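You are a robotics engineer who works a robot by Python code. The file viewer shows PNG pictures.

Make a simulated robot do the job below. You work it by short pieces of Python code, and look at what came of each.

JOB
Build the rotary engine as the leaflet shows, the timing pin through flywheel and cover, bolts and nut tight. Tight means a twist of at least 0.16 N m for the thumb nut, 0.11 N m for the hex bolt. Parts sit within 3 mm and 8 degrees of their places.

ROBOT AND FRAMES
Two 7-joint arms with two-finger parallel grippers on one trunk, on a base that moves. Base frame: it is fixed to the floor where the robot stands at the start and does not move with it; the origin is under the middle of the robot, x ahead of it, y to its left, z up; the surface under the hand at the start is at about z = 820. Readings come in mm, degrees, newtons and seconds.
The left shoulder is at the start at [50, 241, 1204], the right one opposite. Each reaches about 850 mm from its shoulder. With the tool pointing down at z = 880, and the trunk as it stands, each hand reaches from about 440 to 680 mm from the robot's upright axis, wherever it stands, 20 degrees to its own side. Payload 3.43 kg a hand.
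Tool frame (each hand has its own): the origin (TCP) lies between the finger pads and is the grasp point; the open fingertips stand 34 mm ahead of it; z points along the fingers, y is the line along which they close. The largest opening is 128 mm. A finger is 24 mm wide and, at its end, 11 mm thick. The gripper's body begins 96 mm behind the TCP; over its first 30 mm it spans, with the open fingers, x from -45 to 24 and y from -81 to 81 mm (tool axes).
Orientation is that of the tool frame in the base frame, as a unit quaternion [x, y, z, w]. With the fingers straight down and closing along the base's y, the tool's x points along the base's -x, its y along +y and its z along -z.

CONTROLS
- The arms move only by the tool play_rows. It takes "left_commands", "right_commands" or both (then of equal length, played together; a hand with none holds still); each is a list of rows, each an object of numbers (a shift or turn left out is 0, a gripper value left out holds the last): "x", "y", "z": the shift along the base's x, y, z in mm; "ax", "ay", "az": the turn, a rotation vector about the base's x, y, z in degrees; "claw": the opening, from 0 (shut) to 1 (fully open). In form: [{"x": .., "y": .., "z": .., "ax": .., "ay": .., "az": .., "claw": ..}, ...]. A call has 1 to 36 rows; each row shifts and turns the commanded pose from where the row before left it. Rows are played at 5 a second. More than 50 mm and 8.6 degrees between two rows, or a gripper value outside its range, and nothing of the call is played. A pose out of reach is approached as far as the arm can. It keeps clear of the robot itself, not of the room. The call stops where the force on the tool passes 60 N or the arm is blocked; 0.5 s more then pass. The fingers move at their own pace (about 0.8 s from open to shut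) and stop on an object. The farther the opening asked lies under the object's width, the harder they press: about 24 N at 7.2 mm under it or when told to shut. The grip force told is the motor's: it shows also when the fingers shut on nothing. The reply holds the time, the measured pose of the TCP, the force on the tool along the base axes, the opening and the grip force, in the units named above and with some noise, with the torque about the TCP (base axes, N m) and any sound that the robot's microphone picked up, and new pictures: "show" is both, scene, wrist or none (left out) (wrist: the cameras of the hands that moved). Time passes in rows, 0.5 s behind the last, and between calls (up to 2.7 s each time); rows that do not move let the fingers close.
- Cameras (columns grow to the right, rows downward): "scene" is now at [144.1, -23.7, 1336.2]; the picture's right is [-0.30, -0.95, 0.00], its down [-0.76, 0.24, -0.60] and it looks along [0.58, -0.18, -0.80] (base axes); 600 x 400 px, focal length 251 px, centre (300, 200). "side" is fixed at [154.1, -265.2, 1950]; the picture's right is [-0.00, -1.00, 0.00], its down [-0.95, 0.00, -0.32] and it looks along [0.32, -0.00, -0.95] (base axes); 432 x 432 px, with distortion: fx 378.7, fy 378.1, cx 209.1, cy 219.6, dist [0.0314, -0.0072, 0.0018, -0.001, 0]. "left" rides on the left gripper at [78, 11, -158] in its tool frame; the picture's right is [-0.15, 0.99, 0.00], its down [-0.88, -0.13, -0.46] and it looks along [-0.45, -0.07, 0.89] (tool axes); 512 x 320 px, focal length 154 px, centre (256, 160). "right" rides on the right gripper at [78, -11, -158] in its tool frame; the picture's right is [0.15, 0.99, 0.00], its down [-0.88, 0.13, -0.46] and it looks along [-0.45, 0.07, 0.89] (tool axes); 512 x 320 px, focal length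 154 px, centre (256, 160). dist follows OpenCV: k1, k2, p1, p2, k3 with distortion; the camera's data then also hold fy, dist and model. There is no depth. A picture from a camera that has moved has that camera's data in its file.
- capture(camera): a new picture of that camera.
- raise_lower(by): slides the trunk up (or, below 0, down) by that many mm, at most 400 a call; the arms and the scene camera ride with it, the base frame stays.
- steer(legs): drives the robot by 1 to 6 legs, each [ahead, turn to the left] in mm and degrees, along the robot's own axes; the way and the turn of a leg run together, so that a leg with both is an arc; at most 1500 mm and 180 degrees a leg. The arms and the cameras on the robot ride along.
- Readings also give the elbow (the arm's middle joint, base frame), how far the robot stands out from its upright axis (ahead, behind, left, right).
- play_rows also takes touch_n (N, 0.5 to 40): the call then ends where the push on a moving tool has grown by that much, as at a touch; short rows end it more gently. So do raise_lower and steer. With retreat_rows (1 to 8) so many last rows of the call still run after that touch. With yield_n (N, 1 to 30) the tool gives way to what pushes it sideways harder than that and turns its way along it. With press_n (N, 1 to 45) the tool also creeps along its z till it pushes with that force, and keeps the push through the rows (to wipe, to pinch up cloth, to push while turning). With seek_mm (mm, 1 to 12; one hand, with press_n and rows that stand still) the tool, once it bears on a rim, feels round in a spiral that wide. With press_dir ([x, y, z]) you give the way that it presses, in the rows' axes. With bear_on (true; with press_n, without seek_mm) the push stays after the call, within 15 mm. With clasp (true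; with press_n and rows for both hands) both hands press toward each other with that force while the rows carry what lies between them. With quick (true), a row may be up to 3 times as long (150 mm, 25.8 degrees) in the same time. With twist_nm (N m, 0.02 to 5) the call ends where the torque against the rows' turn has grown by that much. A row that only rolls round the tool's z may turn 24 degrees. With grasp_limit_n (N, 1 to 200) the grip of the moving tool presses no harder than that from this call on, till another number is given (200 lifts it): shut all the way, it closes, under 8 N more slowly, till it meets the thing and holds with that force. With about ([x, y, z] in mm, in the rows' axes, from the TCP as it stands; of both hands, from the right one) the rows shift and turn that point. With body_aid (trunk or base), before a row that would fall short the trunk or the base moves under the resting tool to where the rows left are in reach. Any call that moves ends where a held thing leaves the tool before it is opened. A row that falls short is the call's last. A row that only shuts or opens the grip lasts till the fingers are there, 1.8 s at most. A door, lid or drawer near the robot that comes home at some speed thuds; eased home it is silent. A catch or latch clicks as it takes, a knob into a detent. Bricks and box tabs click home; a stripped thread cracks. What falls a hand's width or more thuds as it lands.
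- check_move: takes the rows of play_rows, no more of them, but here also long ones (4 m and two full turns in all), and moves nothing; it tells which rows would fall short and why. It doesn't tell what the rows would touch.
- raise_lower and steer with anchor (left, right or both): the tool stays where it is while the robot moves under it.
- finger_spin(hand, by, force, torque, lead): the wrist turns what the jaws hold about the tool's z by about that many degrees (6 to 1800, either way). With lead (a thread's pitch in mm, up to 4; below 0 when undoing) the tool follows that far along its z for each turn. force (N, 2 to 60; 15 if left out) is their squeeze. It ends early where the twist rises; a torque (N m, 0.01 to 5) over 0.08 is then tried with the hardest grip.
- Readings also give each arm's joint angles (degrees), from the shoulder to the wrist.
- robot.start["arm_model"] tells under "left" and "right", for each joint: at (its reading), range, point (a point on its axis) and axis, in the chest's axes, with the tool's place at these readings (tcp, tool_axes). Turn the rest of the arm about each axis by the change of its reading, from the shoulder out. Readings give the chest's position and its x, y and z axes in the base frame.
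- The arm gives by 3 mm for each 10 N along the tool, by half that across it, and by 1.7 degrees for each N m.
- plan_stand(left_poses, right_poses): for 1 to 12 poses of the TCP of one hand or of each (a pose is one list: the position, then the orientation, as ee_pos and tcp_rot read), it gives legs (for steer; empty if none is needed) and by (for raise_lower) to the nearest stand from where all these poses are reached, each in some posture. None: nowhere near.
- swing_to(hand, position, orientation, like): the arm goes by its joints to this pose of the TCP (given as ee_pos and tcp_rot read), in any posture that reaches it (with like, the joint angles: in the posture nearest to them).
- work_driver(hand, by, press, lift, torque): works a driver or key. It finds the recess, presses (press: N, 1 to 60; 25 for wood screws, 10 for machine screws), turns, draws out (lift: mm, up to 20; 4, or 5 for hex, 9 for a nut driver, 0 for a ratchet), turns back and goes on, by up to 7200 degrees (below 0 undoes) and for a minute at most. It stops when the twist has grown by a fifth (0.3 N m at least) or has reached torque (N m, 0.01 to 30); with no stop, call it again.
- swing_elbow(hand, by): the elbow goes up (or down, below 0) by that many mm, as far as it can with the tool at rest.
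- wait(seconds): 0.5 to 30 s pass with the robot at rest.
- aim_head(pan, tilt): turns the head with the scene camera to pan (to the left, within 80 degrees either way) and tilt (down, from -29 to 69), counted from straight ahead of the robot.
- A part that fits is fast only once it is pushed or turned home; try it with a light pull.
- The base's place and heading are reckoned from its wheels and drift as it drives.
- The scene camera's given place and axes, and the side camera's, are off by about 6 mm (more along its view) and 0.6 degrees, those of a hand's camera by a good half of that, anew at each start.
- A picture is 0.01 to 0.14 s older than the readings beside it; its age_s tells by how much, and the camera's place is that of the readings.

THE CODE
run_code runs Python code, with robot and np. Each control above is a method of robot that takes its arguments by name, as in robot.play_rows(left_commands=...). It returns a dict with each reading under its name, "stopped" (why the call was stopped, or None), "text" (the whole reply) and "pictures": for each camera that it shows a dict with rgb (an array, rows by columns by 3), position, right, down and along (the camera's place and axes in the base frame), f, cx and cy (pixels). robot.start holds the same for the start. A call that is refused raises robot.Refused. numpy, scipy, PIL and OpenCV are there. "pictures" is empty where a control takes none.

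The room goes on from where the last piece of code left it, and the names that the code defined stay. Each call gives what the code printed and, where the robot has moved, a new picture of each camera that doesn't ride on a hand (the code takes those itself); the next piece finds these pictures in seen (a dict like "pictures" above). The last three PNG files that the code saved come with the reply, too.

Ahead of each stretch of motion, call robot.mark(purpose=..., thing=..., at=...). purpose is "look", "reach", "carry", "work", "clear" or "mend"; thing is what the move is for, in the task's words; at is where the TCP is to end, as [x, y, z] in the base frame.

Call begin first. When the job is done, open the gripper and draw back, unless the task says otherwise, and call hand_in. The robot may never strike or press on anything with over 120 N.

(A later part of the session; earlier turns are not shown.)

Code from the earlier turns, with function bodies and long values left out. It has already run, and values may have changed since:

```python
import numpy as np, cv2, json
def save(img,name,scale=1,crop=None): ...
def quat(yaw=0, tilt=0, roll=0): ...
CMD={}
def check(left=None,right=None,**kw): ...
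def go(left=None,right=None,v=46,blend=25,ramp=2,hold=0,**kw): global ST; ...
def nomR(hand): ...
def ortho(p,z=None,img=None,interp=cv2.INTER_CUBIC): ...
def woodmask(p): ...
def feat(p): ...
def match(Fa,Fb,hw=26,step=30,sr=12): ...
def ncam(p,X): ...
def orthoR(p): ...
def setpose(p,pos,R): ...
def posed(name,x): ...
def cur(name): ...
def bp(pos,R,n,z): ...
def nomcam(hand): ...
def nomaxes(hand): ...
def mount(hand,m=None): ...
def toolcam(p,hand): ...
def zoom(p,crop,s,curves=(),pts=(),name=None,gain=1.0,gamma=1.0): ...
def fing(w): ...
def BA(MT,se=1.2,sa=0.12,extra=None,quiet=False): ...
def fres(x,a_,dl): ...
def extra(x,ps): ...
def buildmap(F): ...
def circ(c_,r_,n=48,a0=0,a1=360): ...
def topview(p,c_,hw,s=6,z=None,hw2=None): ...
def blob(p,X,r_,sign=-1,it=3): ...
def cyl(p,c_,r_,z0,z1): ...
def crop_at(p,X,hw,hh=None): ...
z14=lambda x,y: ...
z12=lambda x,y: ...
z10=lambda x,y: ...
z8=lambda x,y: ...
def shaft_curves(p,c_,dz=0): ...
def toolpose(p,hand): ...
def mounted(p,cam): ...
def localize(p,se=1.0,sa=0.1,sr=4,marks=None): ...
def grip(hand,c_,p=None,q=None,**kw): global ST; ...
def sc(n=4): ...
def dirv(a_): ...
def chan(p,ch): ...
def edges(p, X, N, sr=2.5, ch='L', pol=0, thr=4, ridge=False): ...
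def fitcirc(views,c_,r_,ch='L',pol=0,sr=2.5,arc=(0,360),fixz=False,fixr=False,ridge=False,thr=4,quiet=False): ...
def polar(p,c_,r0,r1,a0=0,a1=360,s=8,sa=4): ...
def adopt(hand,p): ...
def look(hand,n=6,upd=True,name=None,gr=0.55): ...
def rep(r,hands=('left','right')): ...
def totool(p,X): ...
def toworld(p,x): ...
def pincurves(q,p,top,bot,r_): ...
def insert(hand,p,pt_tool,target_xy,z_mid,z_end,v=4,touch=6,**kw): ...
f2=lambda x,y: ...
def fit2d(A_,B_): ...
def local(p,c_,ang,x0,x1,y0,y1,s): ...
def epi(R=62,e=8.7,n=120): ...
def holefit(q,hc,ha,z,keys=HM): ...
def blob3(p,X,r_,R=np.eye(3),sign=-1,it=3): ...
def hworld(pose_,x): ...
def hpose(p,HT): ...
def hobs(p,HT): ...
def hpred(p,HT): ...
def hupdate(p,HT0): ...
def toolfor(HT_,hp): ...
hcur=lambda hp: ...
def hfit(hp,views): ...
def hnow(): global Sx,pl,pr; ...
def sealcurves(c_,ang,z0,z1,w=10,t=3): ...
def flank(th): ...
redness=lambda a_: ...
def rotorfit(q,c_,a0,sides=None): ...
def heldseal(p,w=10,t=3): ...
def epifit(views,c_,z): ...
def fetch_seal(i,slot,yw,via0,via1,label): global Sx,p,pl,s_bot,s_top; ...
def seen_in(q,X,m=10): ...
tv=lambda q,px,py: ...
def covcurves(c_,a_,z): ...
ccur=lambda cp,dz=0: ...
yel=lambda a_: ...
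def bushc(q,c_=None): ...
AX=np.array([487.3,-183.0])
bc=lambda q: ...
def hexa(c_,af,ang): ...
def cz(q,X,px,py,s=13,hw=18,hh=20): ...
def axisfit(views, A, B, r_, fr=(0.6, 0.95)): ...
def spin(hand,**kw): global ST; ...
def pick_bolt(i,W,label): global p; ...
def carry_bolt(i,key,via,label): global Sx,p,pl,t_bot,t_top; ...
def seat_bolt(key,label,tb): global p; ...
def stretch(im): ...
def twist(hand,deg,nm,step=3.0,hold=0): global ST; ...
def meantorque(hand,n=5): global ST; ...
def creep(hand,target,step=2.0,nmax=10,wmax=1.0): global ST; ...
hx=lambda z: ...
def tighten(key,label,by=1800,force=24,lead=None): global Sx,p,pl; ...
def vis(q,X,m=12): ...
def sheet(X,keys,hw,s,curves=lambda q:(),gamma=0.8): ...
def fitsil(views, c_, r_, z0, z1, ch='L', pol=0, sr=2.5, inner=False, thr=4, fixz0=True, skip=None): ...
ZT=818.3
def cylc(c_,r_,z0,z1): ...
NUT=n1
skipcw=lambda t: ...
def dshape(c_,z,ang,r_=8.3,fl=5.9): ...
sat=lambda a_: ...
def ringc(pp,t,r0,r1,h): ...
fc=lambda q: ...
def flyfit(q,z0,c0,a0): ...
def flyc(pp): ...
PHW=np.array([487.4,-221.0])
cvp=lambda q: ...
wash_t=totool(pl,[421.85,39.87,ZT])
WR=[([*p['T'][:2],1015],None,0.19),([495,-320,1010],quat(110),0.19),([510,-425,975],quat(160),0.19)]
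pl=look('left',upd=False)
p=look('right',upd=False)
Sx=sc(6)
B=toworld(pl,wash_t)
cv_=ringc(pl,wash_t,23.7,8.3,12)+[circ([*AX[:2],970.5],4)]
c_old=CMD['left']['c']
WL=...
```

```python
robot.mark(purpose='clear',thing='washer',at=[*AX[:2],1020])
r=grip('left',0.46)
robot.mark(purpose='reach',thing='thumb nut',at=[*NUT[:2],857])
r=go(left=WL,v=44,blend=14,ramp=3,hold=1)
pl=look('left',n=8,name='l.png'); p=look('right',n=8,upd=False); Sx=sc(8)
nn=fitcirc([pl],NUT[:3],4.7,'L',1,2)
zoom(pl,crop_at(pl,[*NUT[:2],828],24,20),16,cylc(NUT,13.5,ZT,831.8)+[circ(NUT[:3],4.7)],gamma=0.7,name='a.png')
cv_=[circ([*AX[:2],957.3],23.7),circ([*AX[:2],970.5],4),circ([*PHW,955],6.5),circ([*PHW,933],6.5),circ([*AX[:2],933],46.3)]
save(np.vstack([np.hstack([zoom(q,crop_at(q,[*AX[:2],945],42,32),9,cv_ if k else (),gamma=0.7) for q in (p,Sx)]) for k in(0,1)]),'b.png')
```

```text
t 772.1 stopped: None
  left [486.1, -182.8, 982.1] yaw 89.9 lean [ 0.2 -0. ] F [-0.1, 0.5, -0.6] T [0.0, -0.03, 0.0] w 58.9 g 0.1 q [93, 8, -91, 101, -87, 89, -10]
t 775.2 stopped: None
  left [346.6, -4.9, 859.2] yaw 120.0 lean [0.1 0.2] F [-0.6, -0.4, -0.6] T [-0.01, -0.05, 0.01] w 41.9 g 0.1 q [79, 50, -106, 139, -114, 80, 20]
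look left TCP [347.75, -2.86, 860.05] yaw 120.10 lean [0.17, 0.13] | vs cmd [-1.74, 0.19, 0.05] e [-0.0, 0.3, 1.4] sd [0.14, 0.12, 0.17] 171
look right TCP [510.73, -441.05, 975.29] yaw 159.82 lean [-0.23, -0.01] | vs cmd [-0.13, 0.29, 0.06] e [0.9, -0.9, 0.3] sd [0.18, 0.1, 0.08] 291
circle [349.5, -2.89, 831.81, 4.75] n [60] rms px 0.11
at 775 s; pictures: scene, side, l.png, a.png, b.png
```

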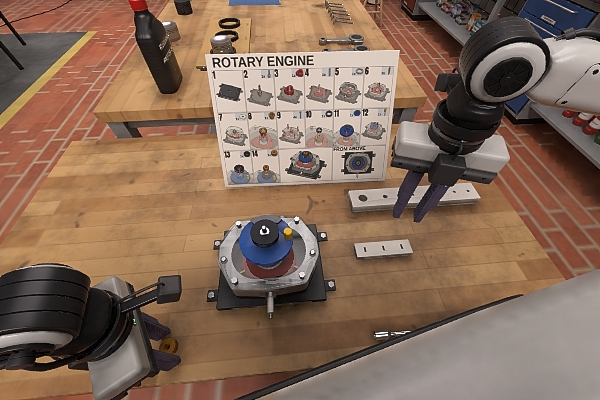

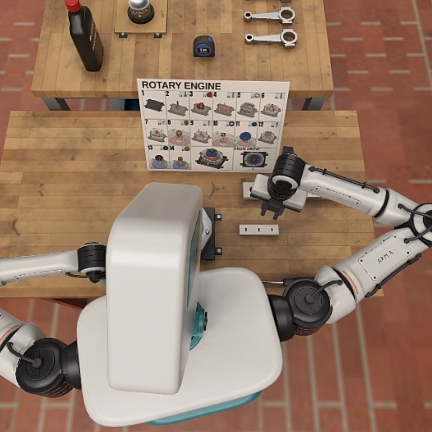

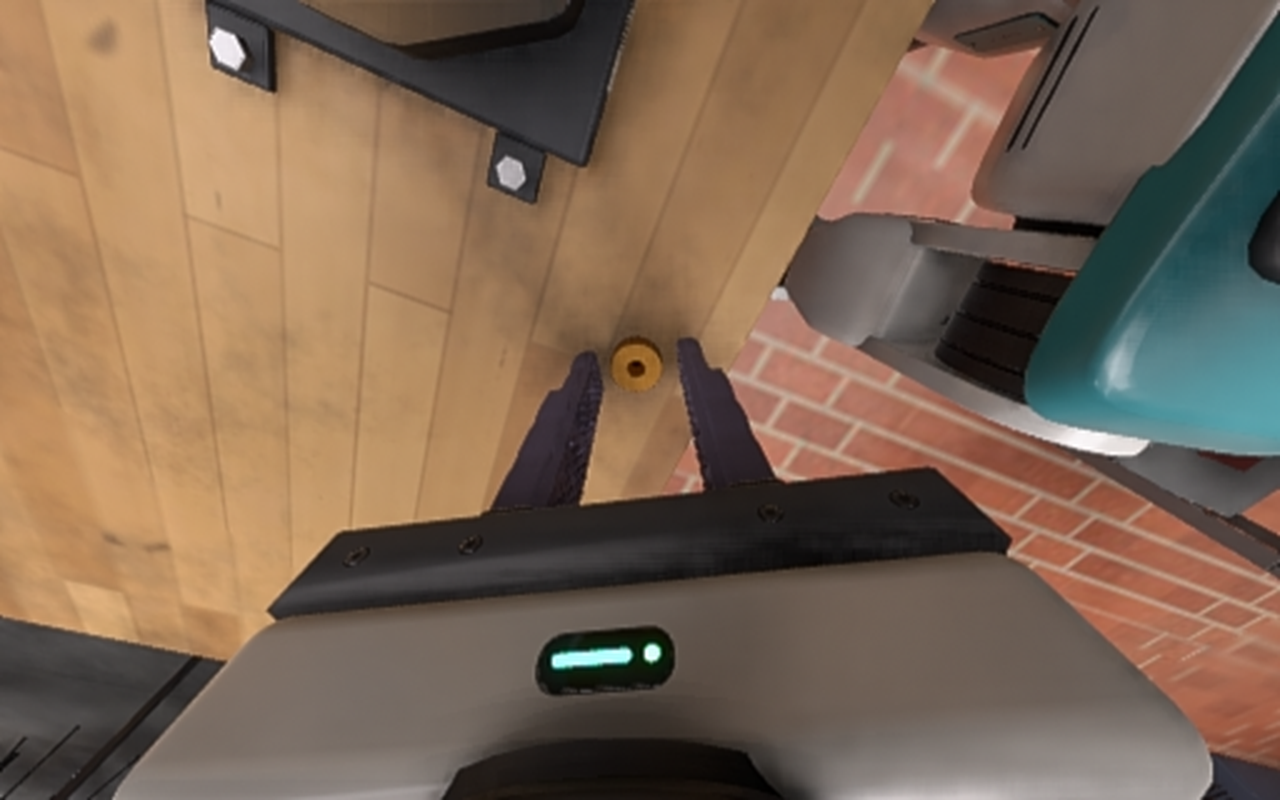

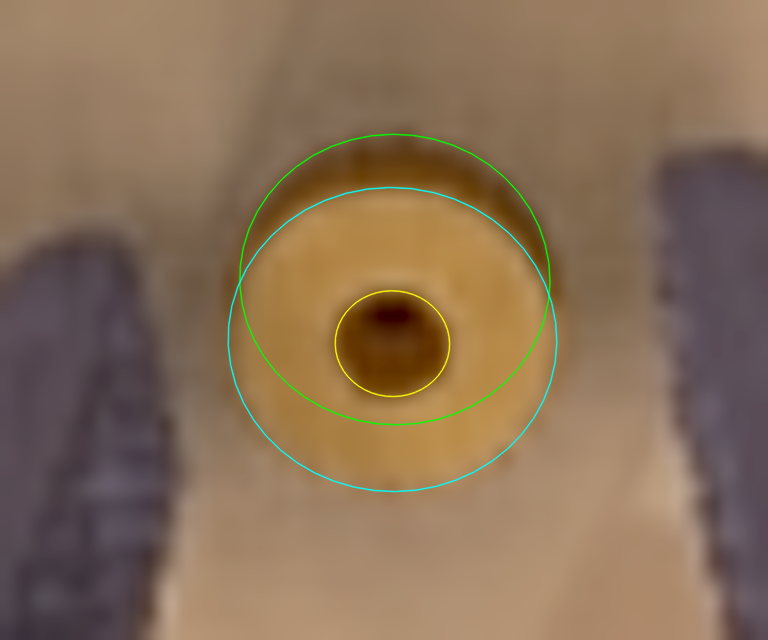

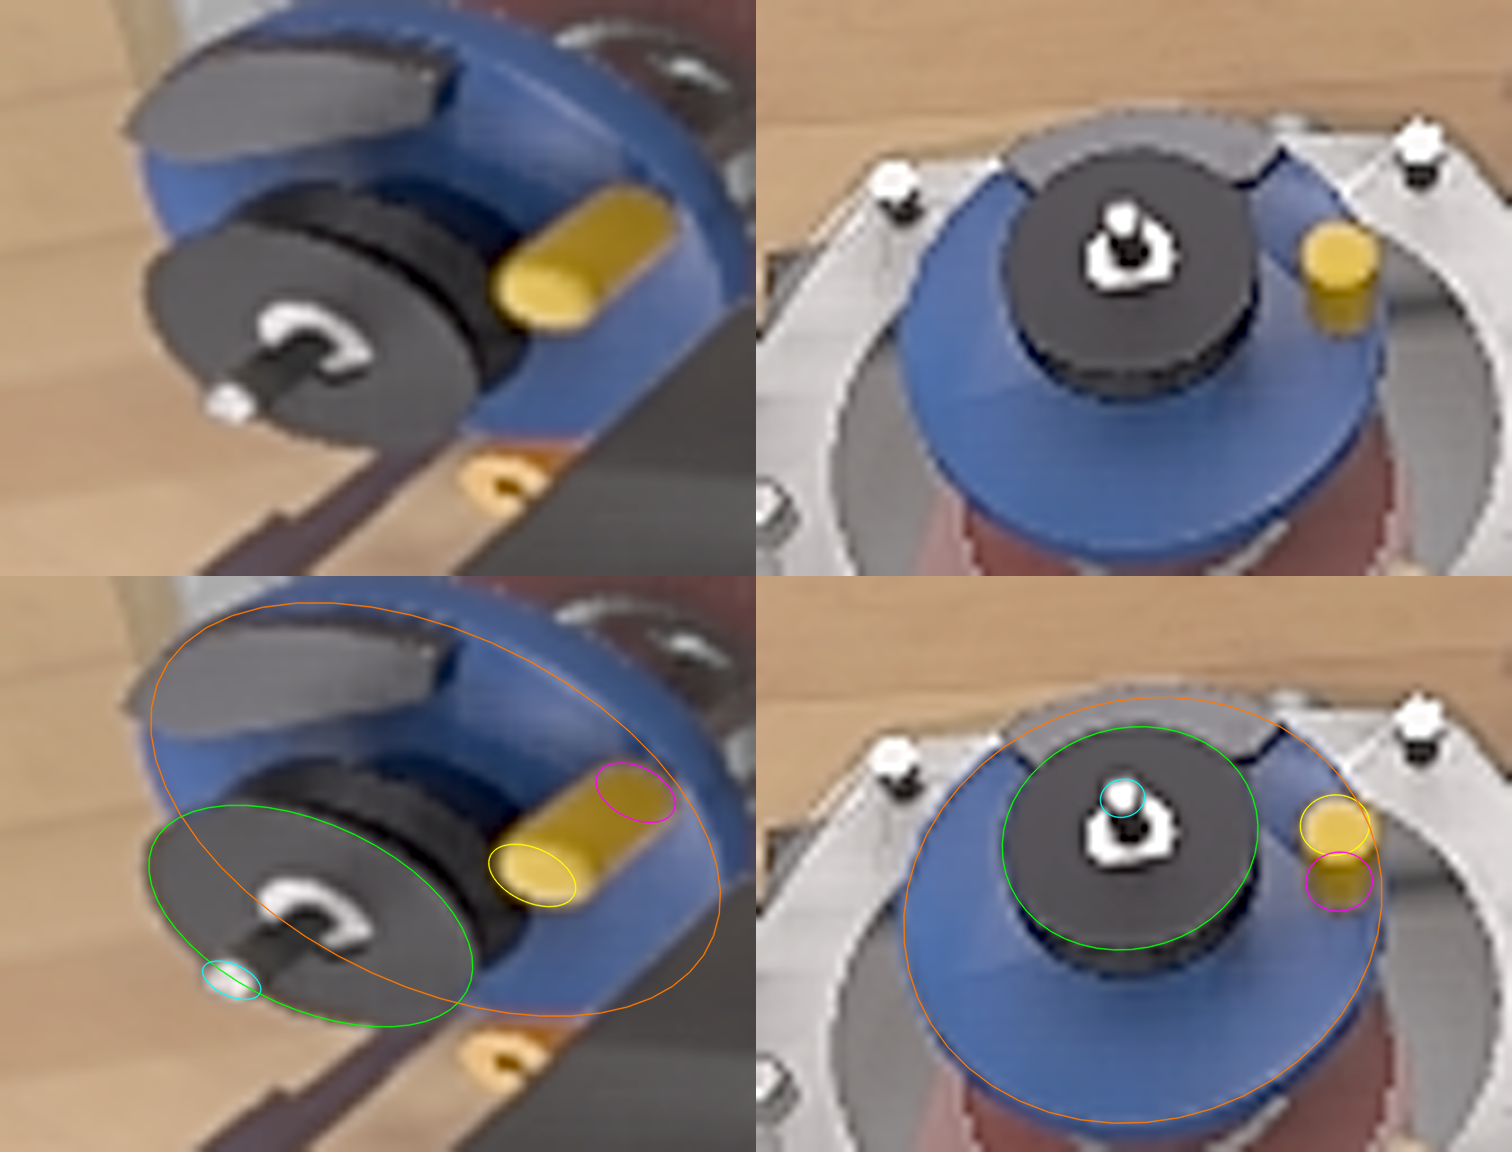

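```python
NC=np.array([349.5,-2.95])
r=grip('left',0,[*NC,857.4],quat(120))
pl=look('left',n=8)
nn=fitcirc([pl],NUT[:3],4.7,'L',1,2)
nut_t=totool(pl,[*nn[:2],ZT]); nut_top=totool(pl,nn[:3]); print(nut_t,nut_top)
zoom(pl,crop_at(pl,[*NUT[:2],828],24,20),16,cylc(nn,13.5,ZT,831.8)+[circ(nn[:3],4.7)],gamma=0.7,name='a.png');
```

```text
t 776.3 stopped: None
  left [349.7, -3.8, 858.6] yaw 119.9 lean [-0.3 -0.2] F [-0.4, 0.1, -0.6] T [-0.01, -0.01, -0.02] w 26.6 g 24.2 q [78, 50, -105, 138, -113, 80, 19]
look left TCP [349.84, -3.02, 857.4] yaw 120.04 lean [-0.21, -0.27] | vs cmd [0.34, -0.07, -0.0] e [1.3, 0.2, 0.6] sd [0.14, 0.12, 0.17] 168
circle [349.64, -2.79, 831.81, 4.71] n [60] rms px 0.11
[-0.4 -0.2 39.1] [-0.4 -0.1 25.6]
at 776 s; pictures: scene, side, a.png
```

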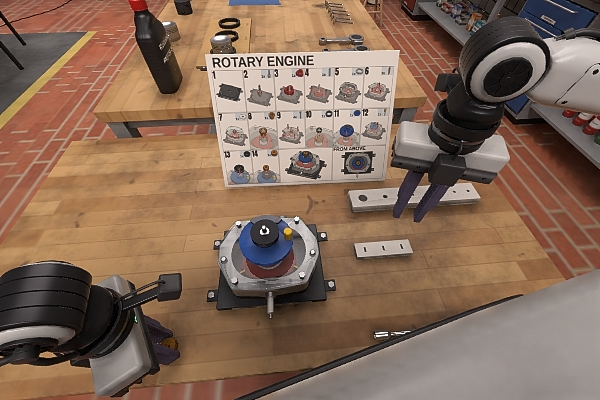

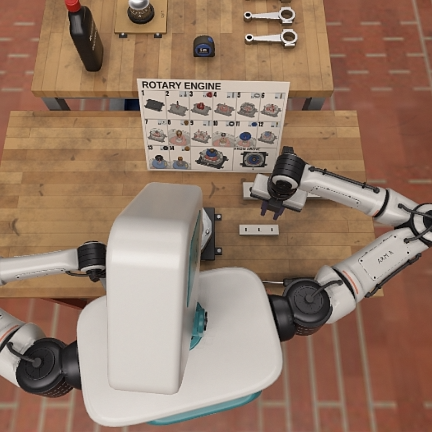

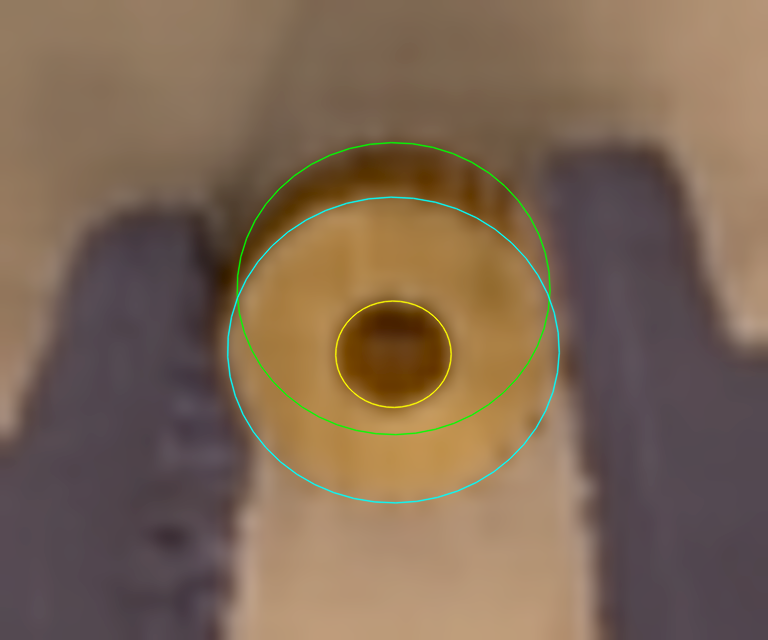

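```python
WL=[([*pl['T'][:2],905],None),([395,-60,1015],quat(145)),([470,-160,1036],quat(180)),([*AX[:2],1032],None),([*AX[:2],1013.5],None)]
check(left=WL,v=36,blend=14,ramp=3)
robot.mark(purpose='carry',thing='thumb nut',at=[*AX[:2],1002])
r=go(left=WL,v=36,blend=14,ramp=3,hold=2)
pl=look('left',n=8); p=look('right',n=8,upd=False); Sx=sc(8)
B=toworld(pl,nut_t); print(B.round(2).tolist())
cv_=ringc(pl,nut_t,13.6,4.7,13.5)+[circ([*AX[:2],970.5],3.8)]
save(np.vstack([np.hstack([zoom(q,crop_at(q,[*AX[:2],975],22,20),12,cv_ if k else (),gamma=0.7) for q in (pl,p,Sx)]) for k in(0,1)]),'a.png')
nn=fitcirc([pl,p,Sx],toworld(pl,nut_top),4.7,'L',1,2)
```

```text
rows 16
every row is in reach
t 780.0 stopped: None
  left [485.9, -183.2, 1013.7] yaw -180.0 lean [ 0.1 -0.1] F [0.4, 0.1, -1.1] T [0.03, 0.01, 0.05] w 26.6 g 23.7 q [98, 8, -90, 101, -82, 90, 80]
look left TCP [488.11, -183.06, 1013.44] yaw -179.96 lean [0.14, -0.1] | vs cmd [0.81, -0.06, -0.06] e [0.0, 0.1, 0.7] sd [0.15, 0.08, 0.06] 459
look right TCP [510.75, -441.1, 975.32] yaw 159.82 lean [-0.24, -0.0] | vs cmd [-0.1, 0.23, 0.08] e [0.9, -1.0, 0.3] sd [0.21, 0.1, 0.08] 262
[487.81, -182.97, 974.34]
circle [488.26, -183.05, 988.22, 4.57] n [60, 13, 60] rms px 0.15
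at 780 s; pictures: scene, side, a.png
```

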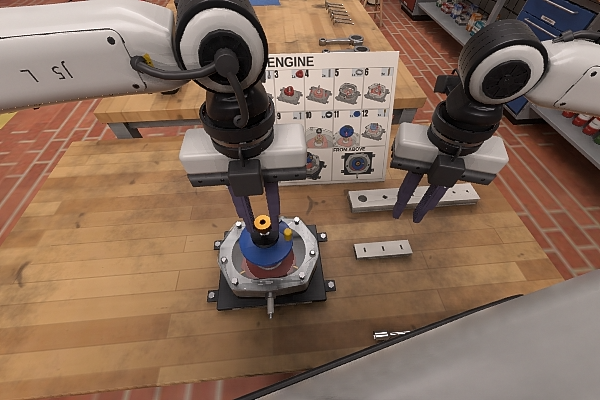

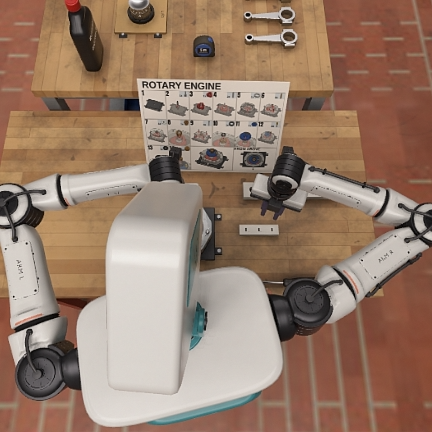

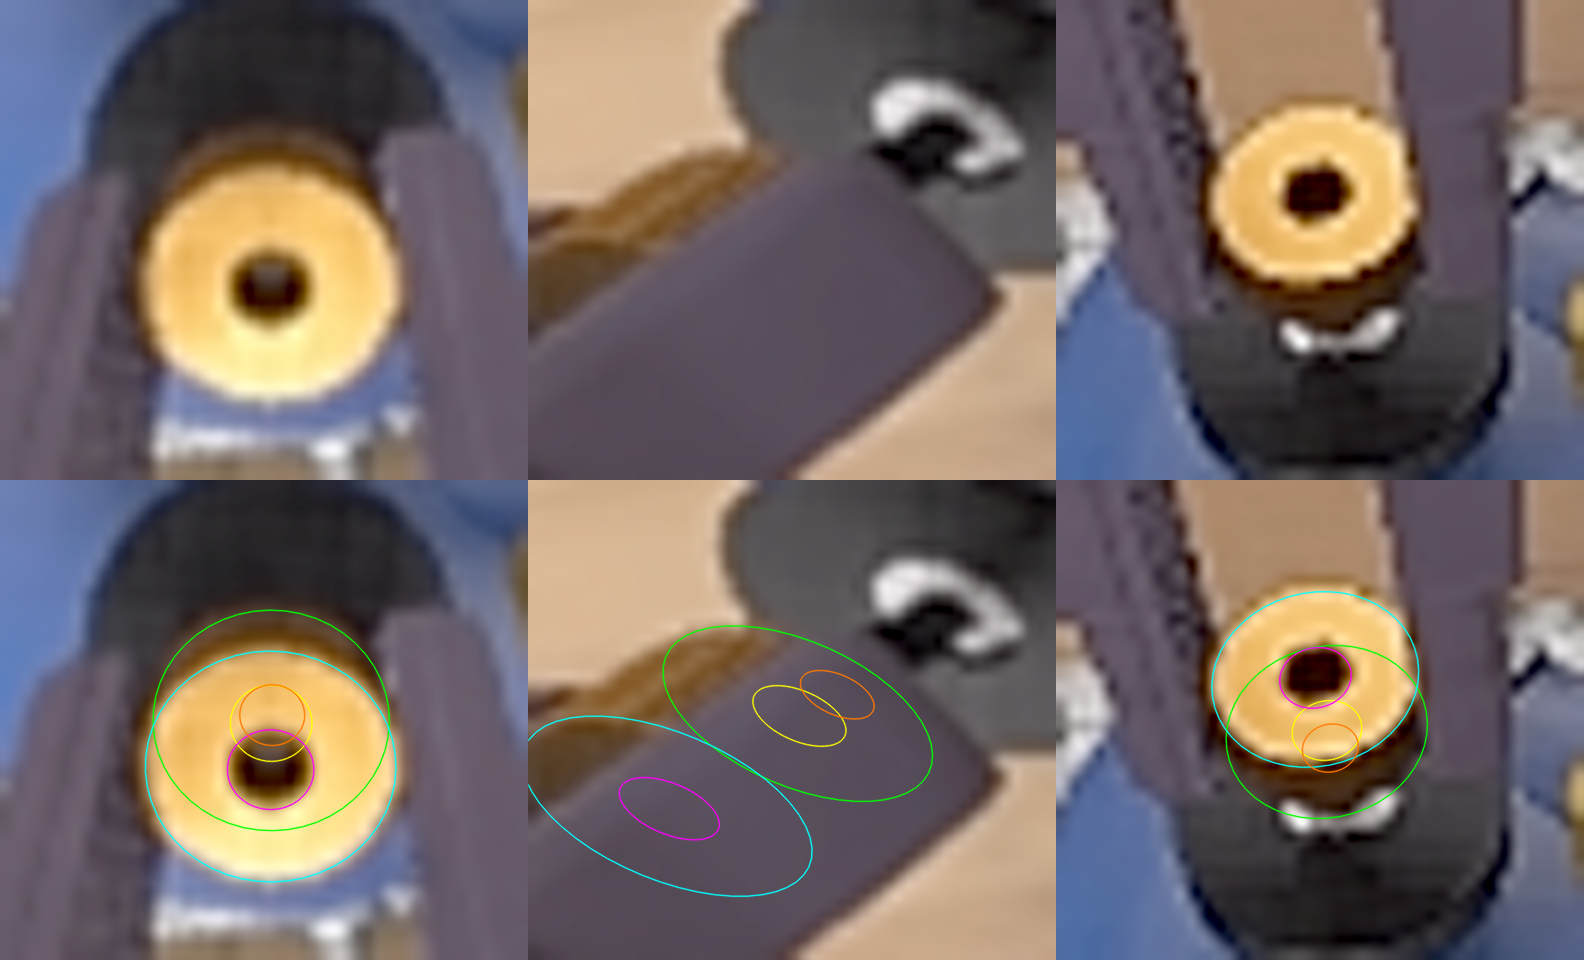

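```python
nt=totool(pl,B+[0.3,-0.05,0])
r=insert('left',pl,nt,(487.4,-183.0),1012.5,995,v=3,touch=5)
pl=look('left',n=8,upd=False); p=look('right',n=8,upd=False); Sx=sc(8)
B=toworld(pl,nt); print(B.round(2).tolist())
cv_=ringc(pl,nt,13.6,4.7,13.7)+[circ([*AX[:2],970.5],3.8)]
save(np.vstack([np.hstack([zoom(q,crop_at(q,[*AX[:2],970],22,20),12,cv_ if k else (),gamma=0.7) for q in (pl,p,Sx)]) for k in(0,1)]),'a.png')
```

```text
shift [-0.71, 0.02]
t 782.0 stopped: stopped in row 7 (left hand): the force on the tool changed by as much as was asked; the commanded pose now lies on the row's line, as far along as the tool got
  left [487.7, -184.0, 1003.8] yaw -179.9 lean [ 0.1 -0.1] F [-0.1, -0.6, 1.1] T [0.02, -0.02, 0.04] w 26.5 g 24.3 q [96, 8, -90, 101, -84, 89, 80]
look left TCP [487.5, -182.97, 1002.27] yaw -179.93 lean [0.16, -0.07] | vs cmd [-0.2, 1.03, -1.53] e [1.6, 0.9, -0.1] sd [0.15, 0.07, 0.06] 455
look right TCP [510.51, -441.11, 975.31] yaw 159.82 lean [-0.22, -0.02] | vs cmd [-0.35, 0.22, 0.07] e [0.8, -1.0, 0.3] sd [0.22, 0.1, 0.09] 264
[487.52, -182.92, 963.17]
at 782 s; pictures: scene, side, a.png
```

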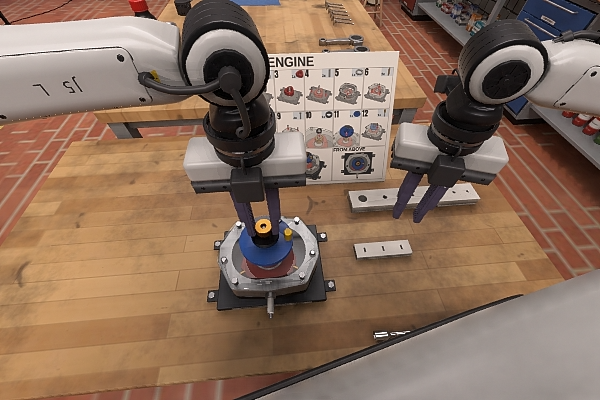

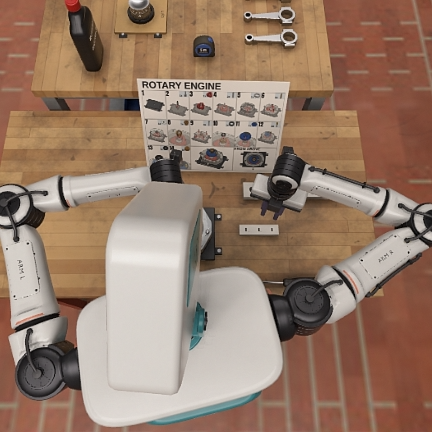

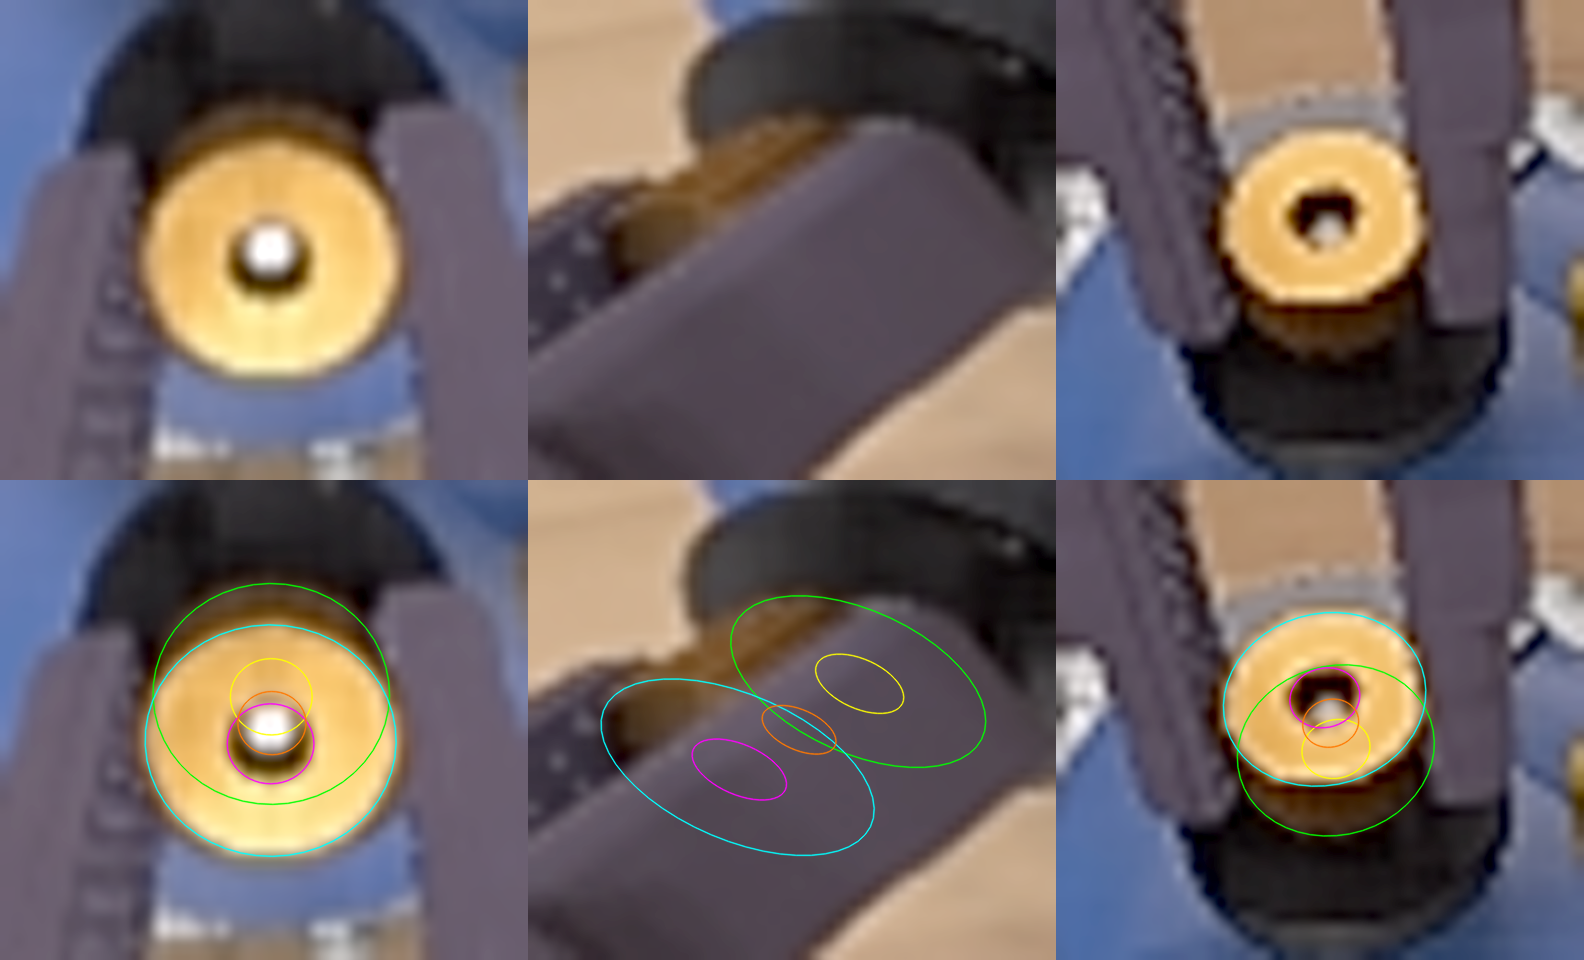

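```python
robot.mark(purpose='work',thing='thumb nut',at=[*AX[:2],997])
r=spin('left',by=1800,force=20,torque=0.24,lead=1.1)
def nutview():
    global pl,p,Sx,nn
    pl=look('left',n=8,upd=False); p=look('right',n=8,upd=False); Sx=sc(8)
    cv_=[circ([*AX[:2],976.9],13.6),circ([*AX[:2],971.0],13.6),circ([*AX[:2],957.3],13.6),circ([*AX[:2],970.5],3.8)]
    save(np.vstack([np.hstack([zoom(q,crop_at(q,[*AX[:2],967],22,20),12,cv_ if k else (),gamma=0.7) for q in (pl,p,Sx)]) for k in(0,1)]),'a.png')
nutview()
```

```text
t 840.4 stopped: None
  left [487.4, -183.7, 997.6] yaw -50.6 lean [-0.2  0.4] F [-0.8, 0.9, -0.1] T [-0.02, -0.01, -0.01] w 41.5 g 0.1 q [90, 8, -85, 101, -89, 96, -150]
  * fingers rolled : 1130.0
  * strokes : 7
  elbow [420.2, 106.3, 1205.5] | tail: fingers rolled: 1130.0 ; strokes: 7
look left TCP [487.77, -182.76, 997.65] yaw -50.55 lean [-0.3, 0.26] | vs cmd [0.37, 0.94, 0.05] e [-0.3, 0.2, 0.6] sd [0.15, 0.2, 0.1] 295
look right TCP [510.63, -441.13, 975.35] yaw 159.82 lean [-0.21, -0.01] | vs cmd [-0.23, 0.21, 0.12] e [0.8, -1.0, 0.3] sd [0.2, 0.1, 0.08] 259
at 840 s; pictures: scene, side, a.png
```

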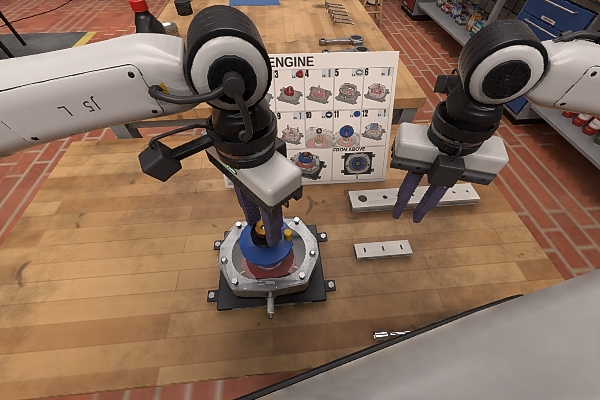

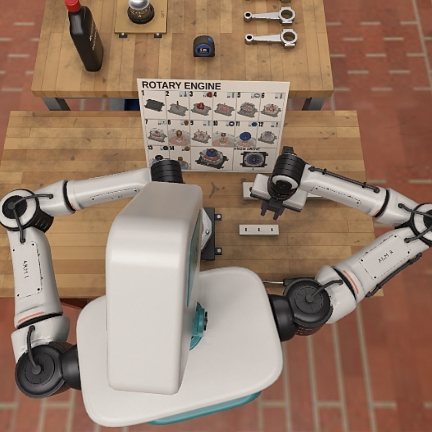

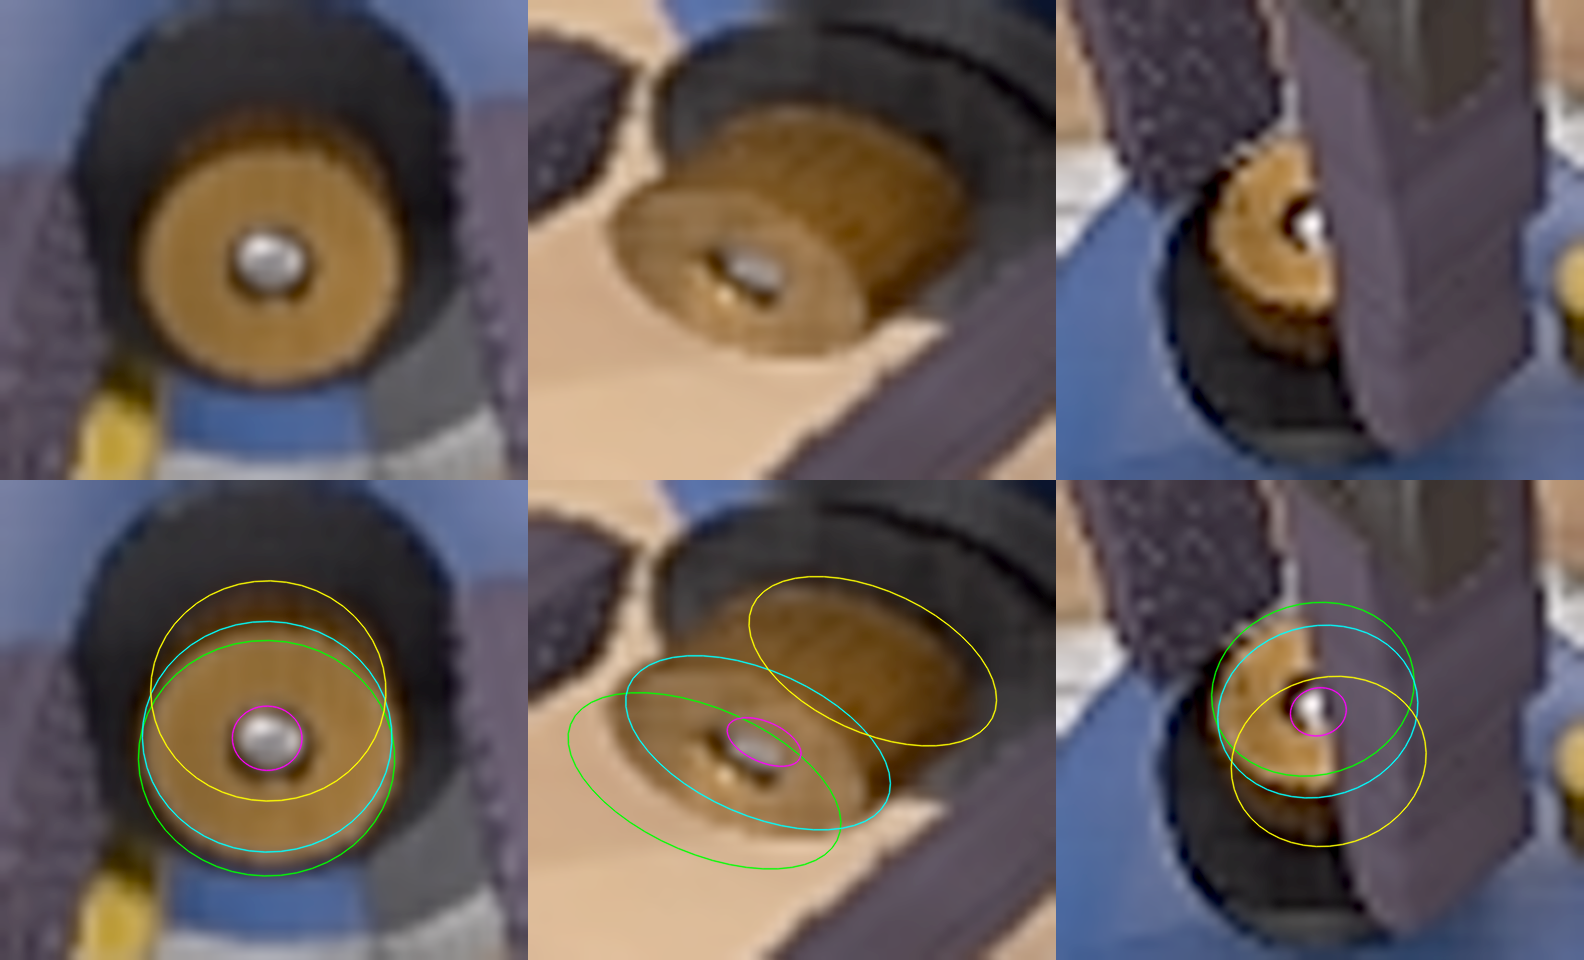

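```python
r=spin('left',by=1000,force=20,torque=0.24,lead=0.6)
nutview()
```

```text
t 874.5 stopped: the twist at the wrist rose to the torque asked for
  left [487.8, -185.3, 996.2] yaw 18.9 lean [-0.6  0.2] F [0.2, -0.7, 1.0] T [0.01, 0.0, 0.01] w 41.8 g 0.0 q [90, 8, -85, 100, -88, 95, -81]
  * fingers rolled : 336.0
  * strokes : 4
  elbow [419.1, 105.3, 1209.6] | tail: fingers rolled: 336.0 ; strokes: 4 ; stopped: the twist at the wrist rose to the torque asked for
look left TCP [488.13, -183.5, 996.84] yaw 18.87 lean [-0.68, 0.3] | vs cmd [0.33, 1.8, 0.64] e [0.1, 1.1, 0.9] sd [0.09, 0.08, 0.06] 467
look right TCP [510.72, -441.13, 975.34] yaw 159.81 lean [-0.24, -0.01] | vs cmd [-0.14, 0.2, 0.1] e [1.0, -1.0, 0.2] sd [0.2, 0.1, 0.08] 271
at 874 s; pictures: scene, side, a.png
```

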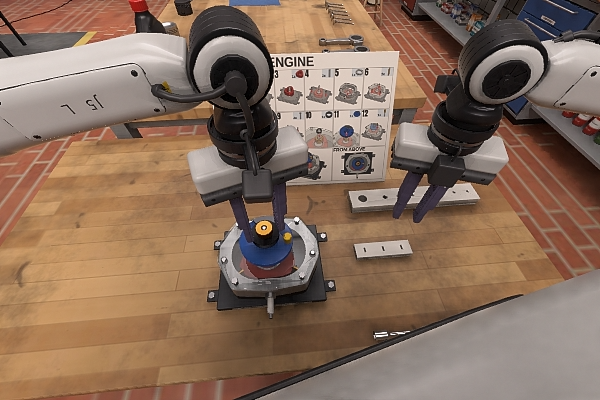

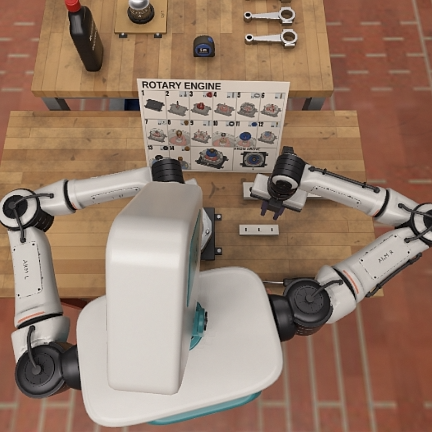

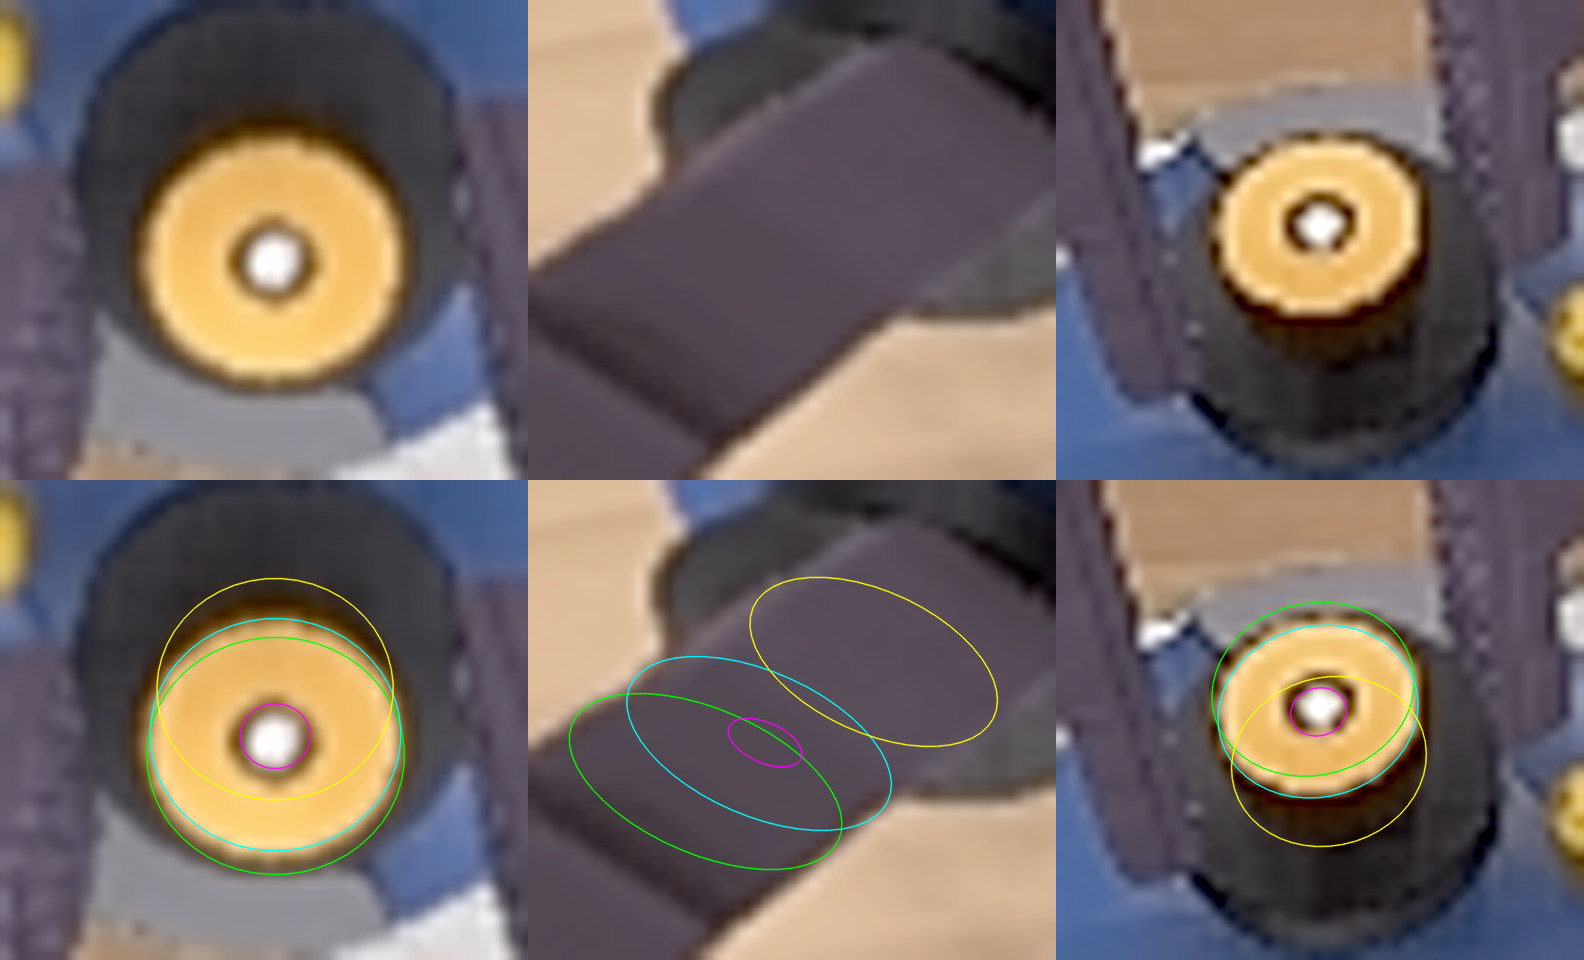

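```python
save(pl['rgb'],'l.png',2.5)
cv_=[circ([*PHW,955],6.5),circ([*PHW,933],6.5),circ([*AX[:2],933],46.3),circ([*AX[:2],957.3],23.7)]
save(np.vstack([np.hstack([zoom(q,crop_at(q,[487.4,-215,940],26,24),11,cv_ if k else (),gamma=0.7) for q in (pl,p,Sx)]) for k in(0,1)]),'a.png')
t1=fitcirc([pl,p,Sx],(484.5,-221.5,955),6.5,sat,-1,2.0,arc=[(100,260),(40,160),(-60,60)])
```

```text
numpy/_core/fromnumeric.py:3860: RuntimeWarning: Mean of empty slice.
  return _methods._mean(a, axis=axis, dtype=dtype,
numpy/_core/_methods.py:144: RuntimeWarning: invalid value encountered in divide
  ret = ret.dtype.type(ret / rcount)
circle [478.47, -220.05, 953.6, 8.28] n [55, 39, 59] rms px 0.33
at 874 s; pictures: l.png, a.png
```

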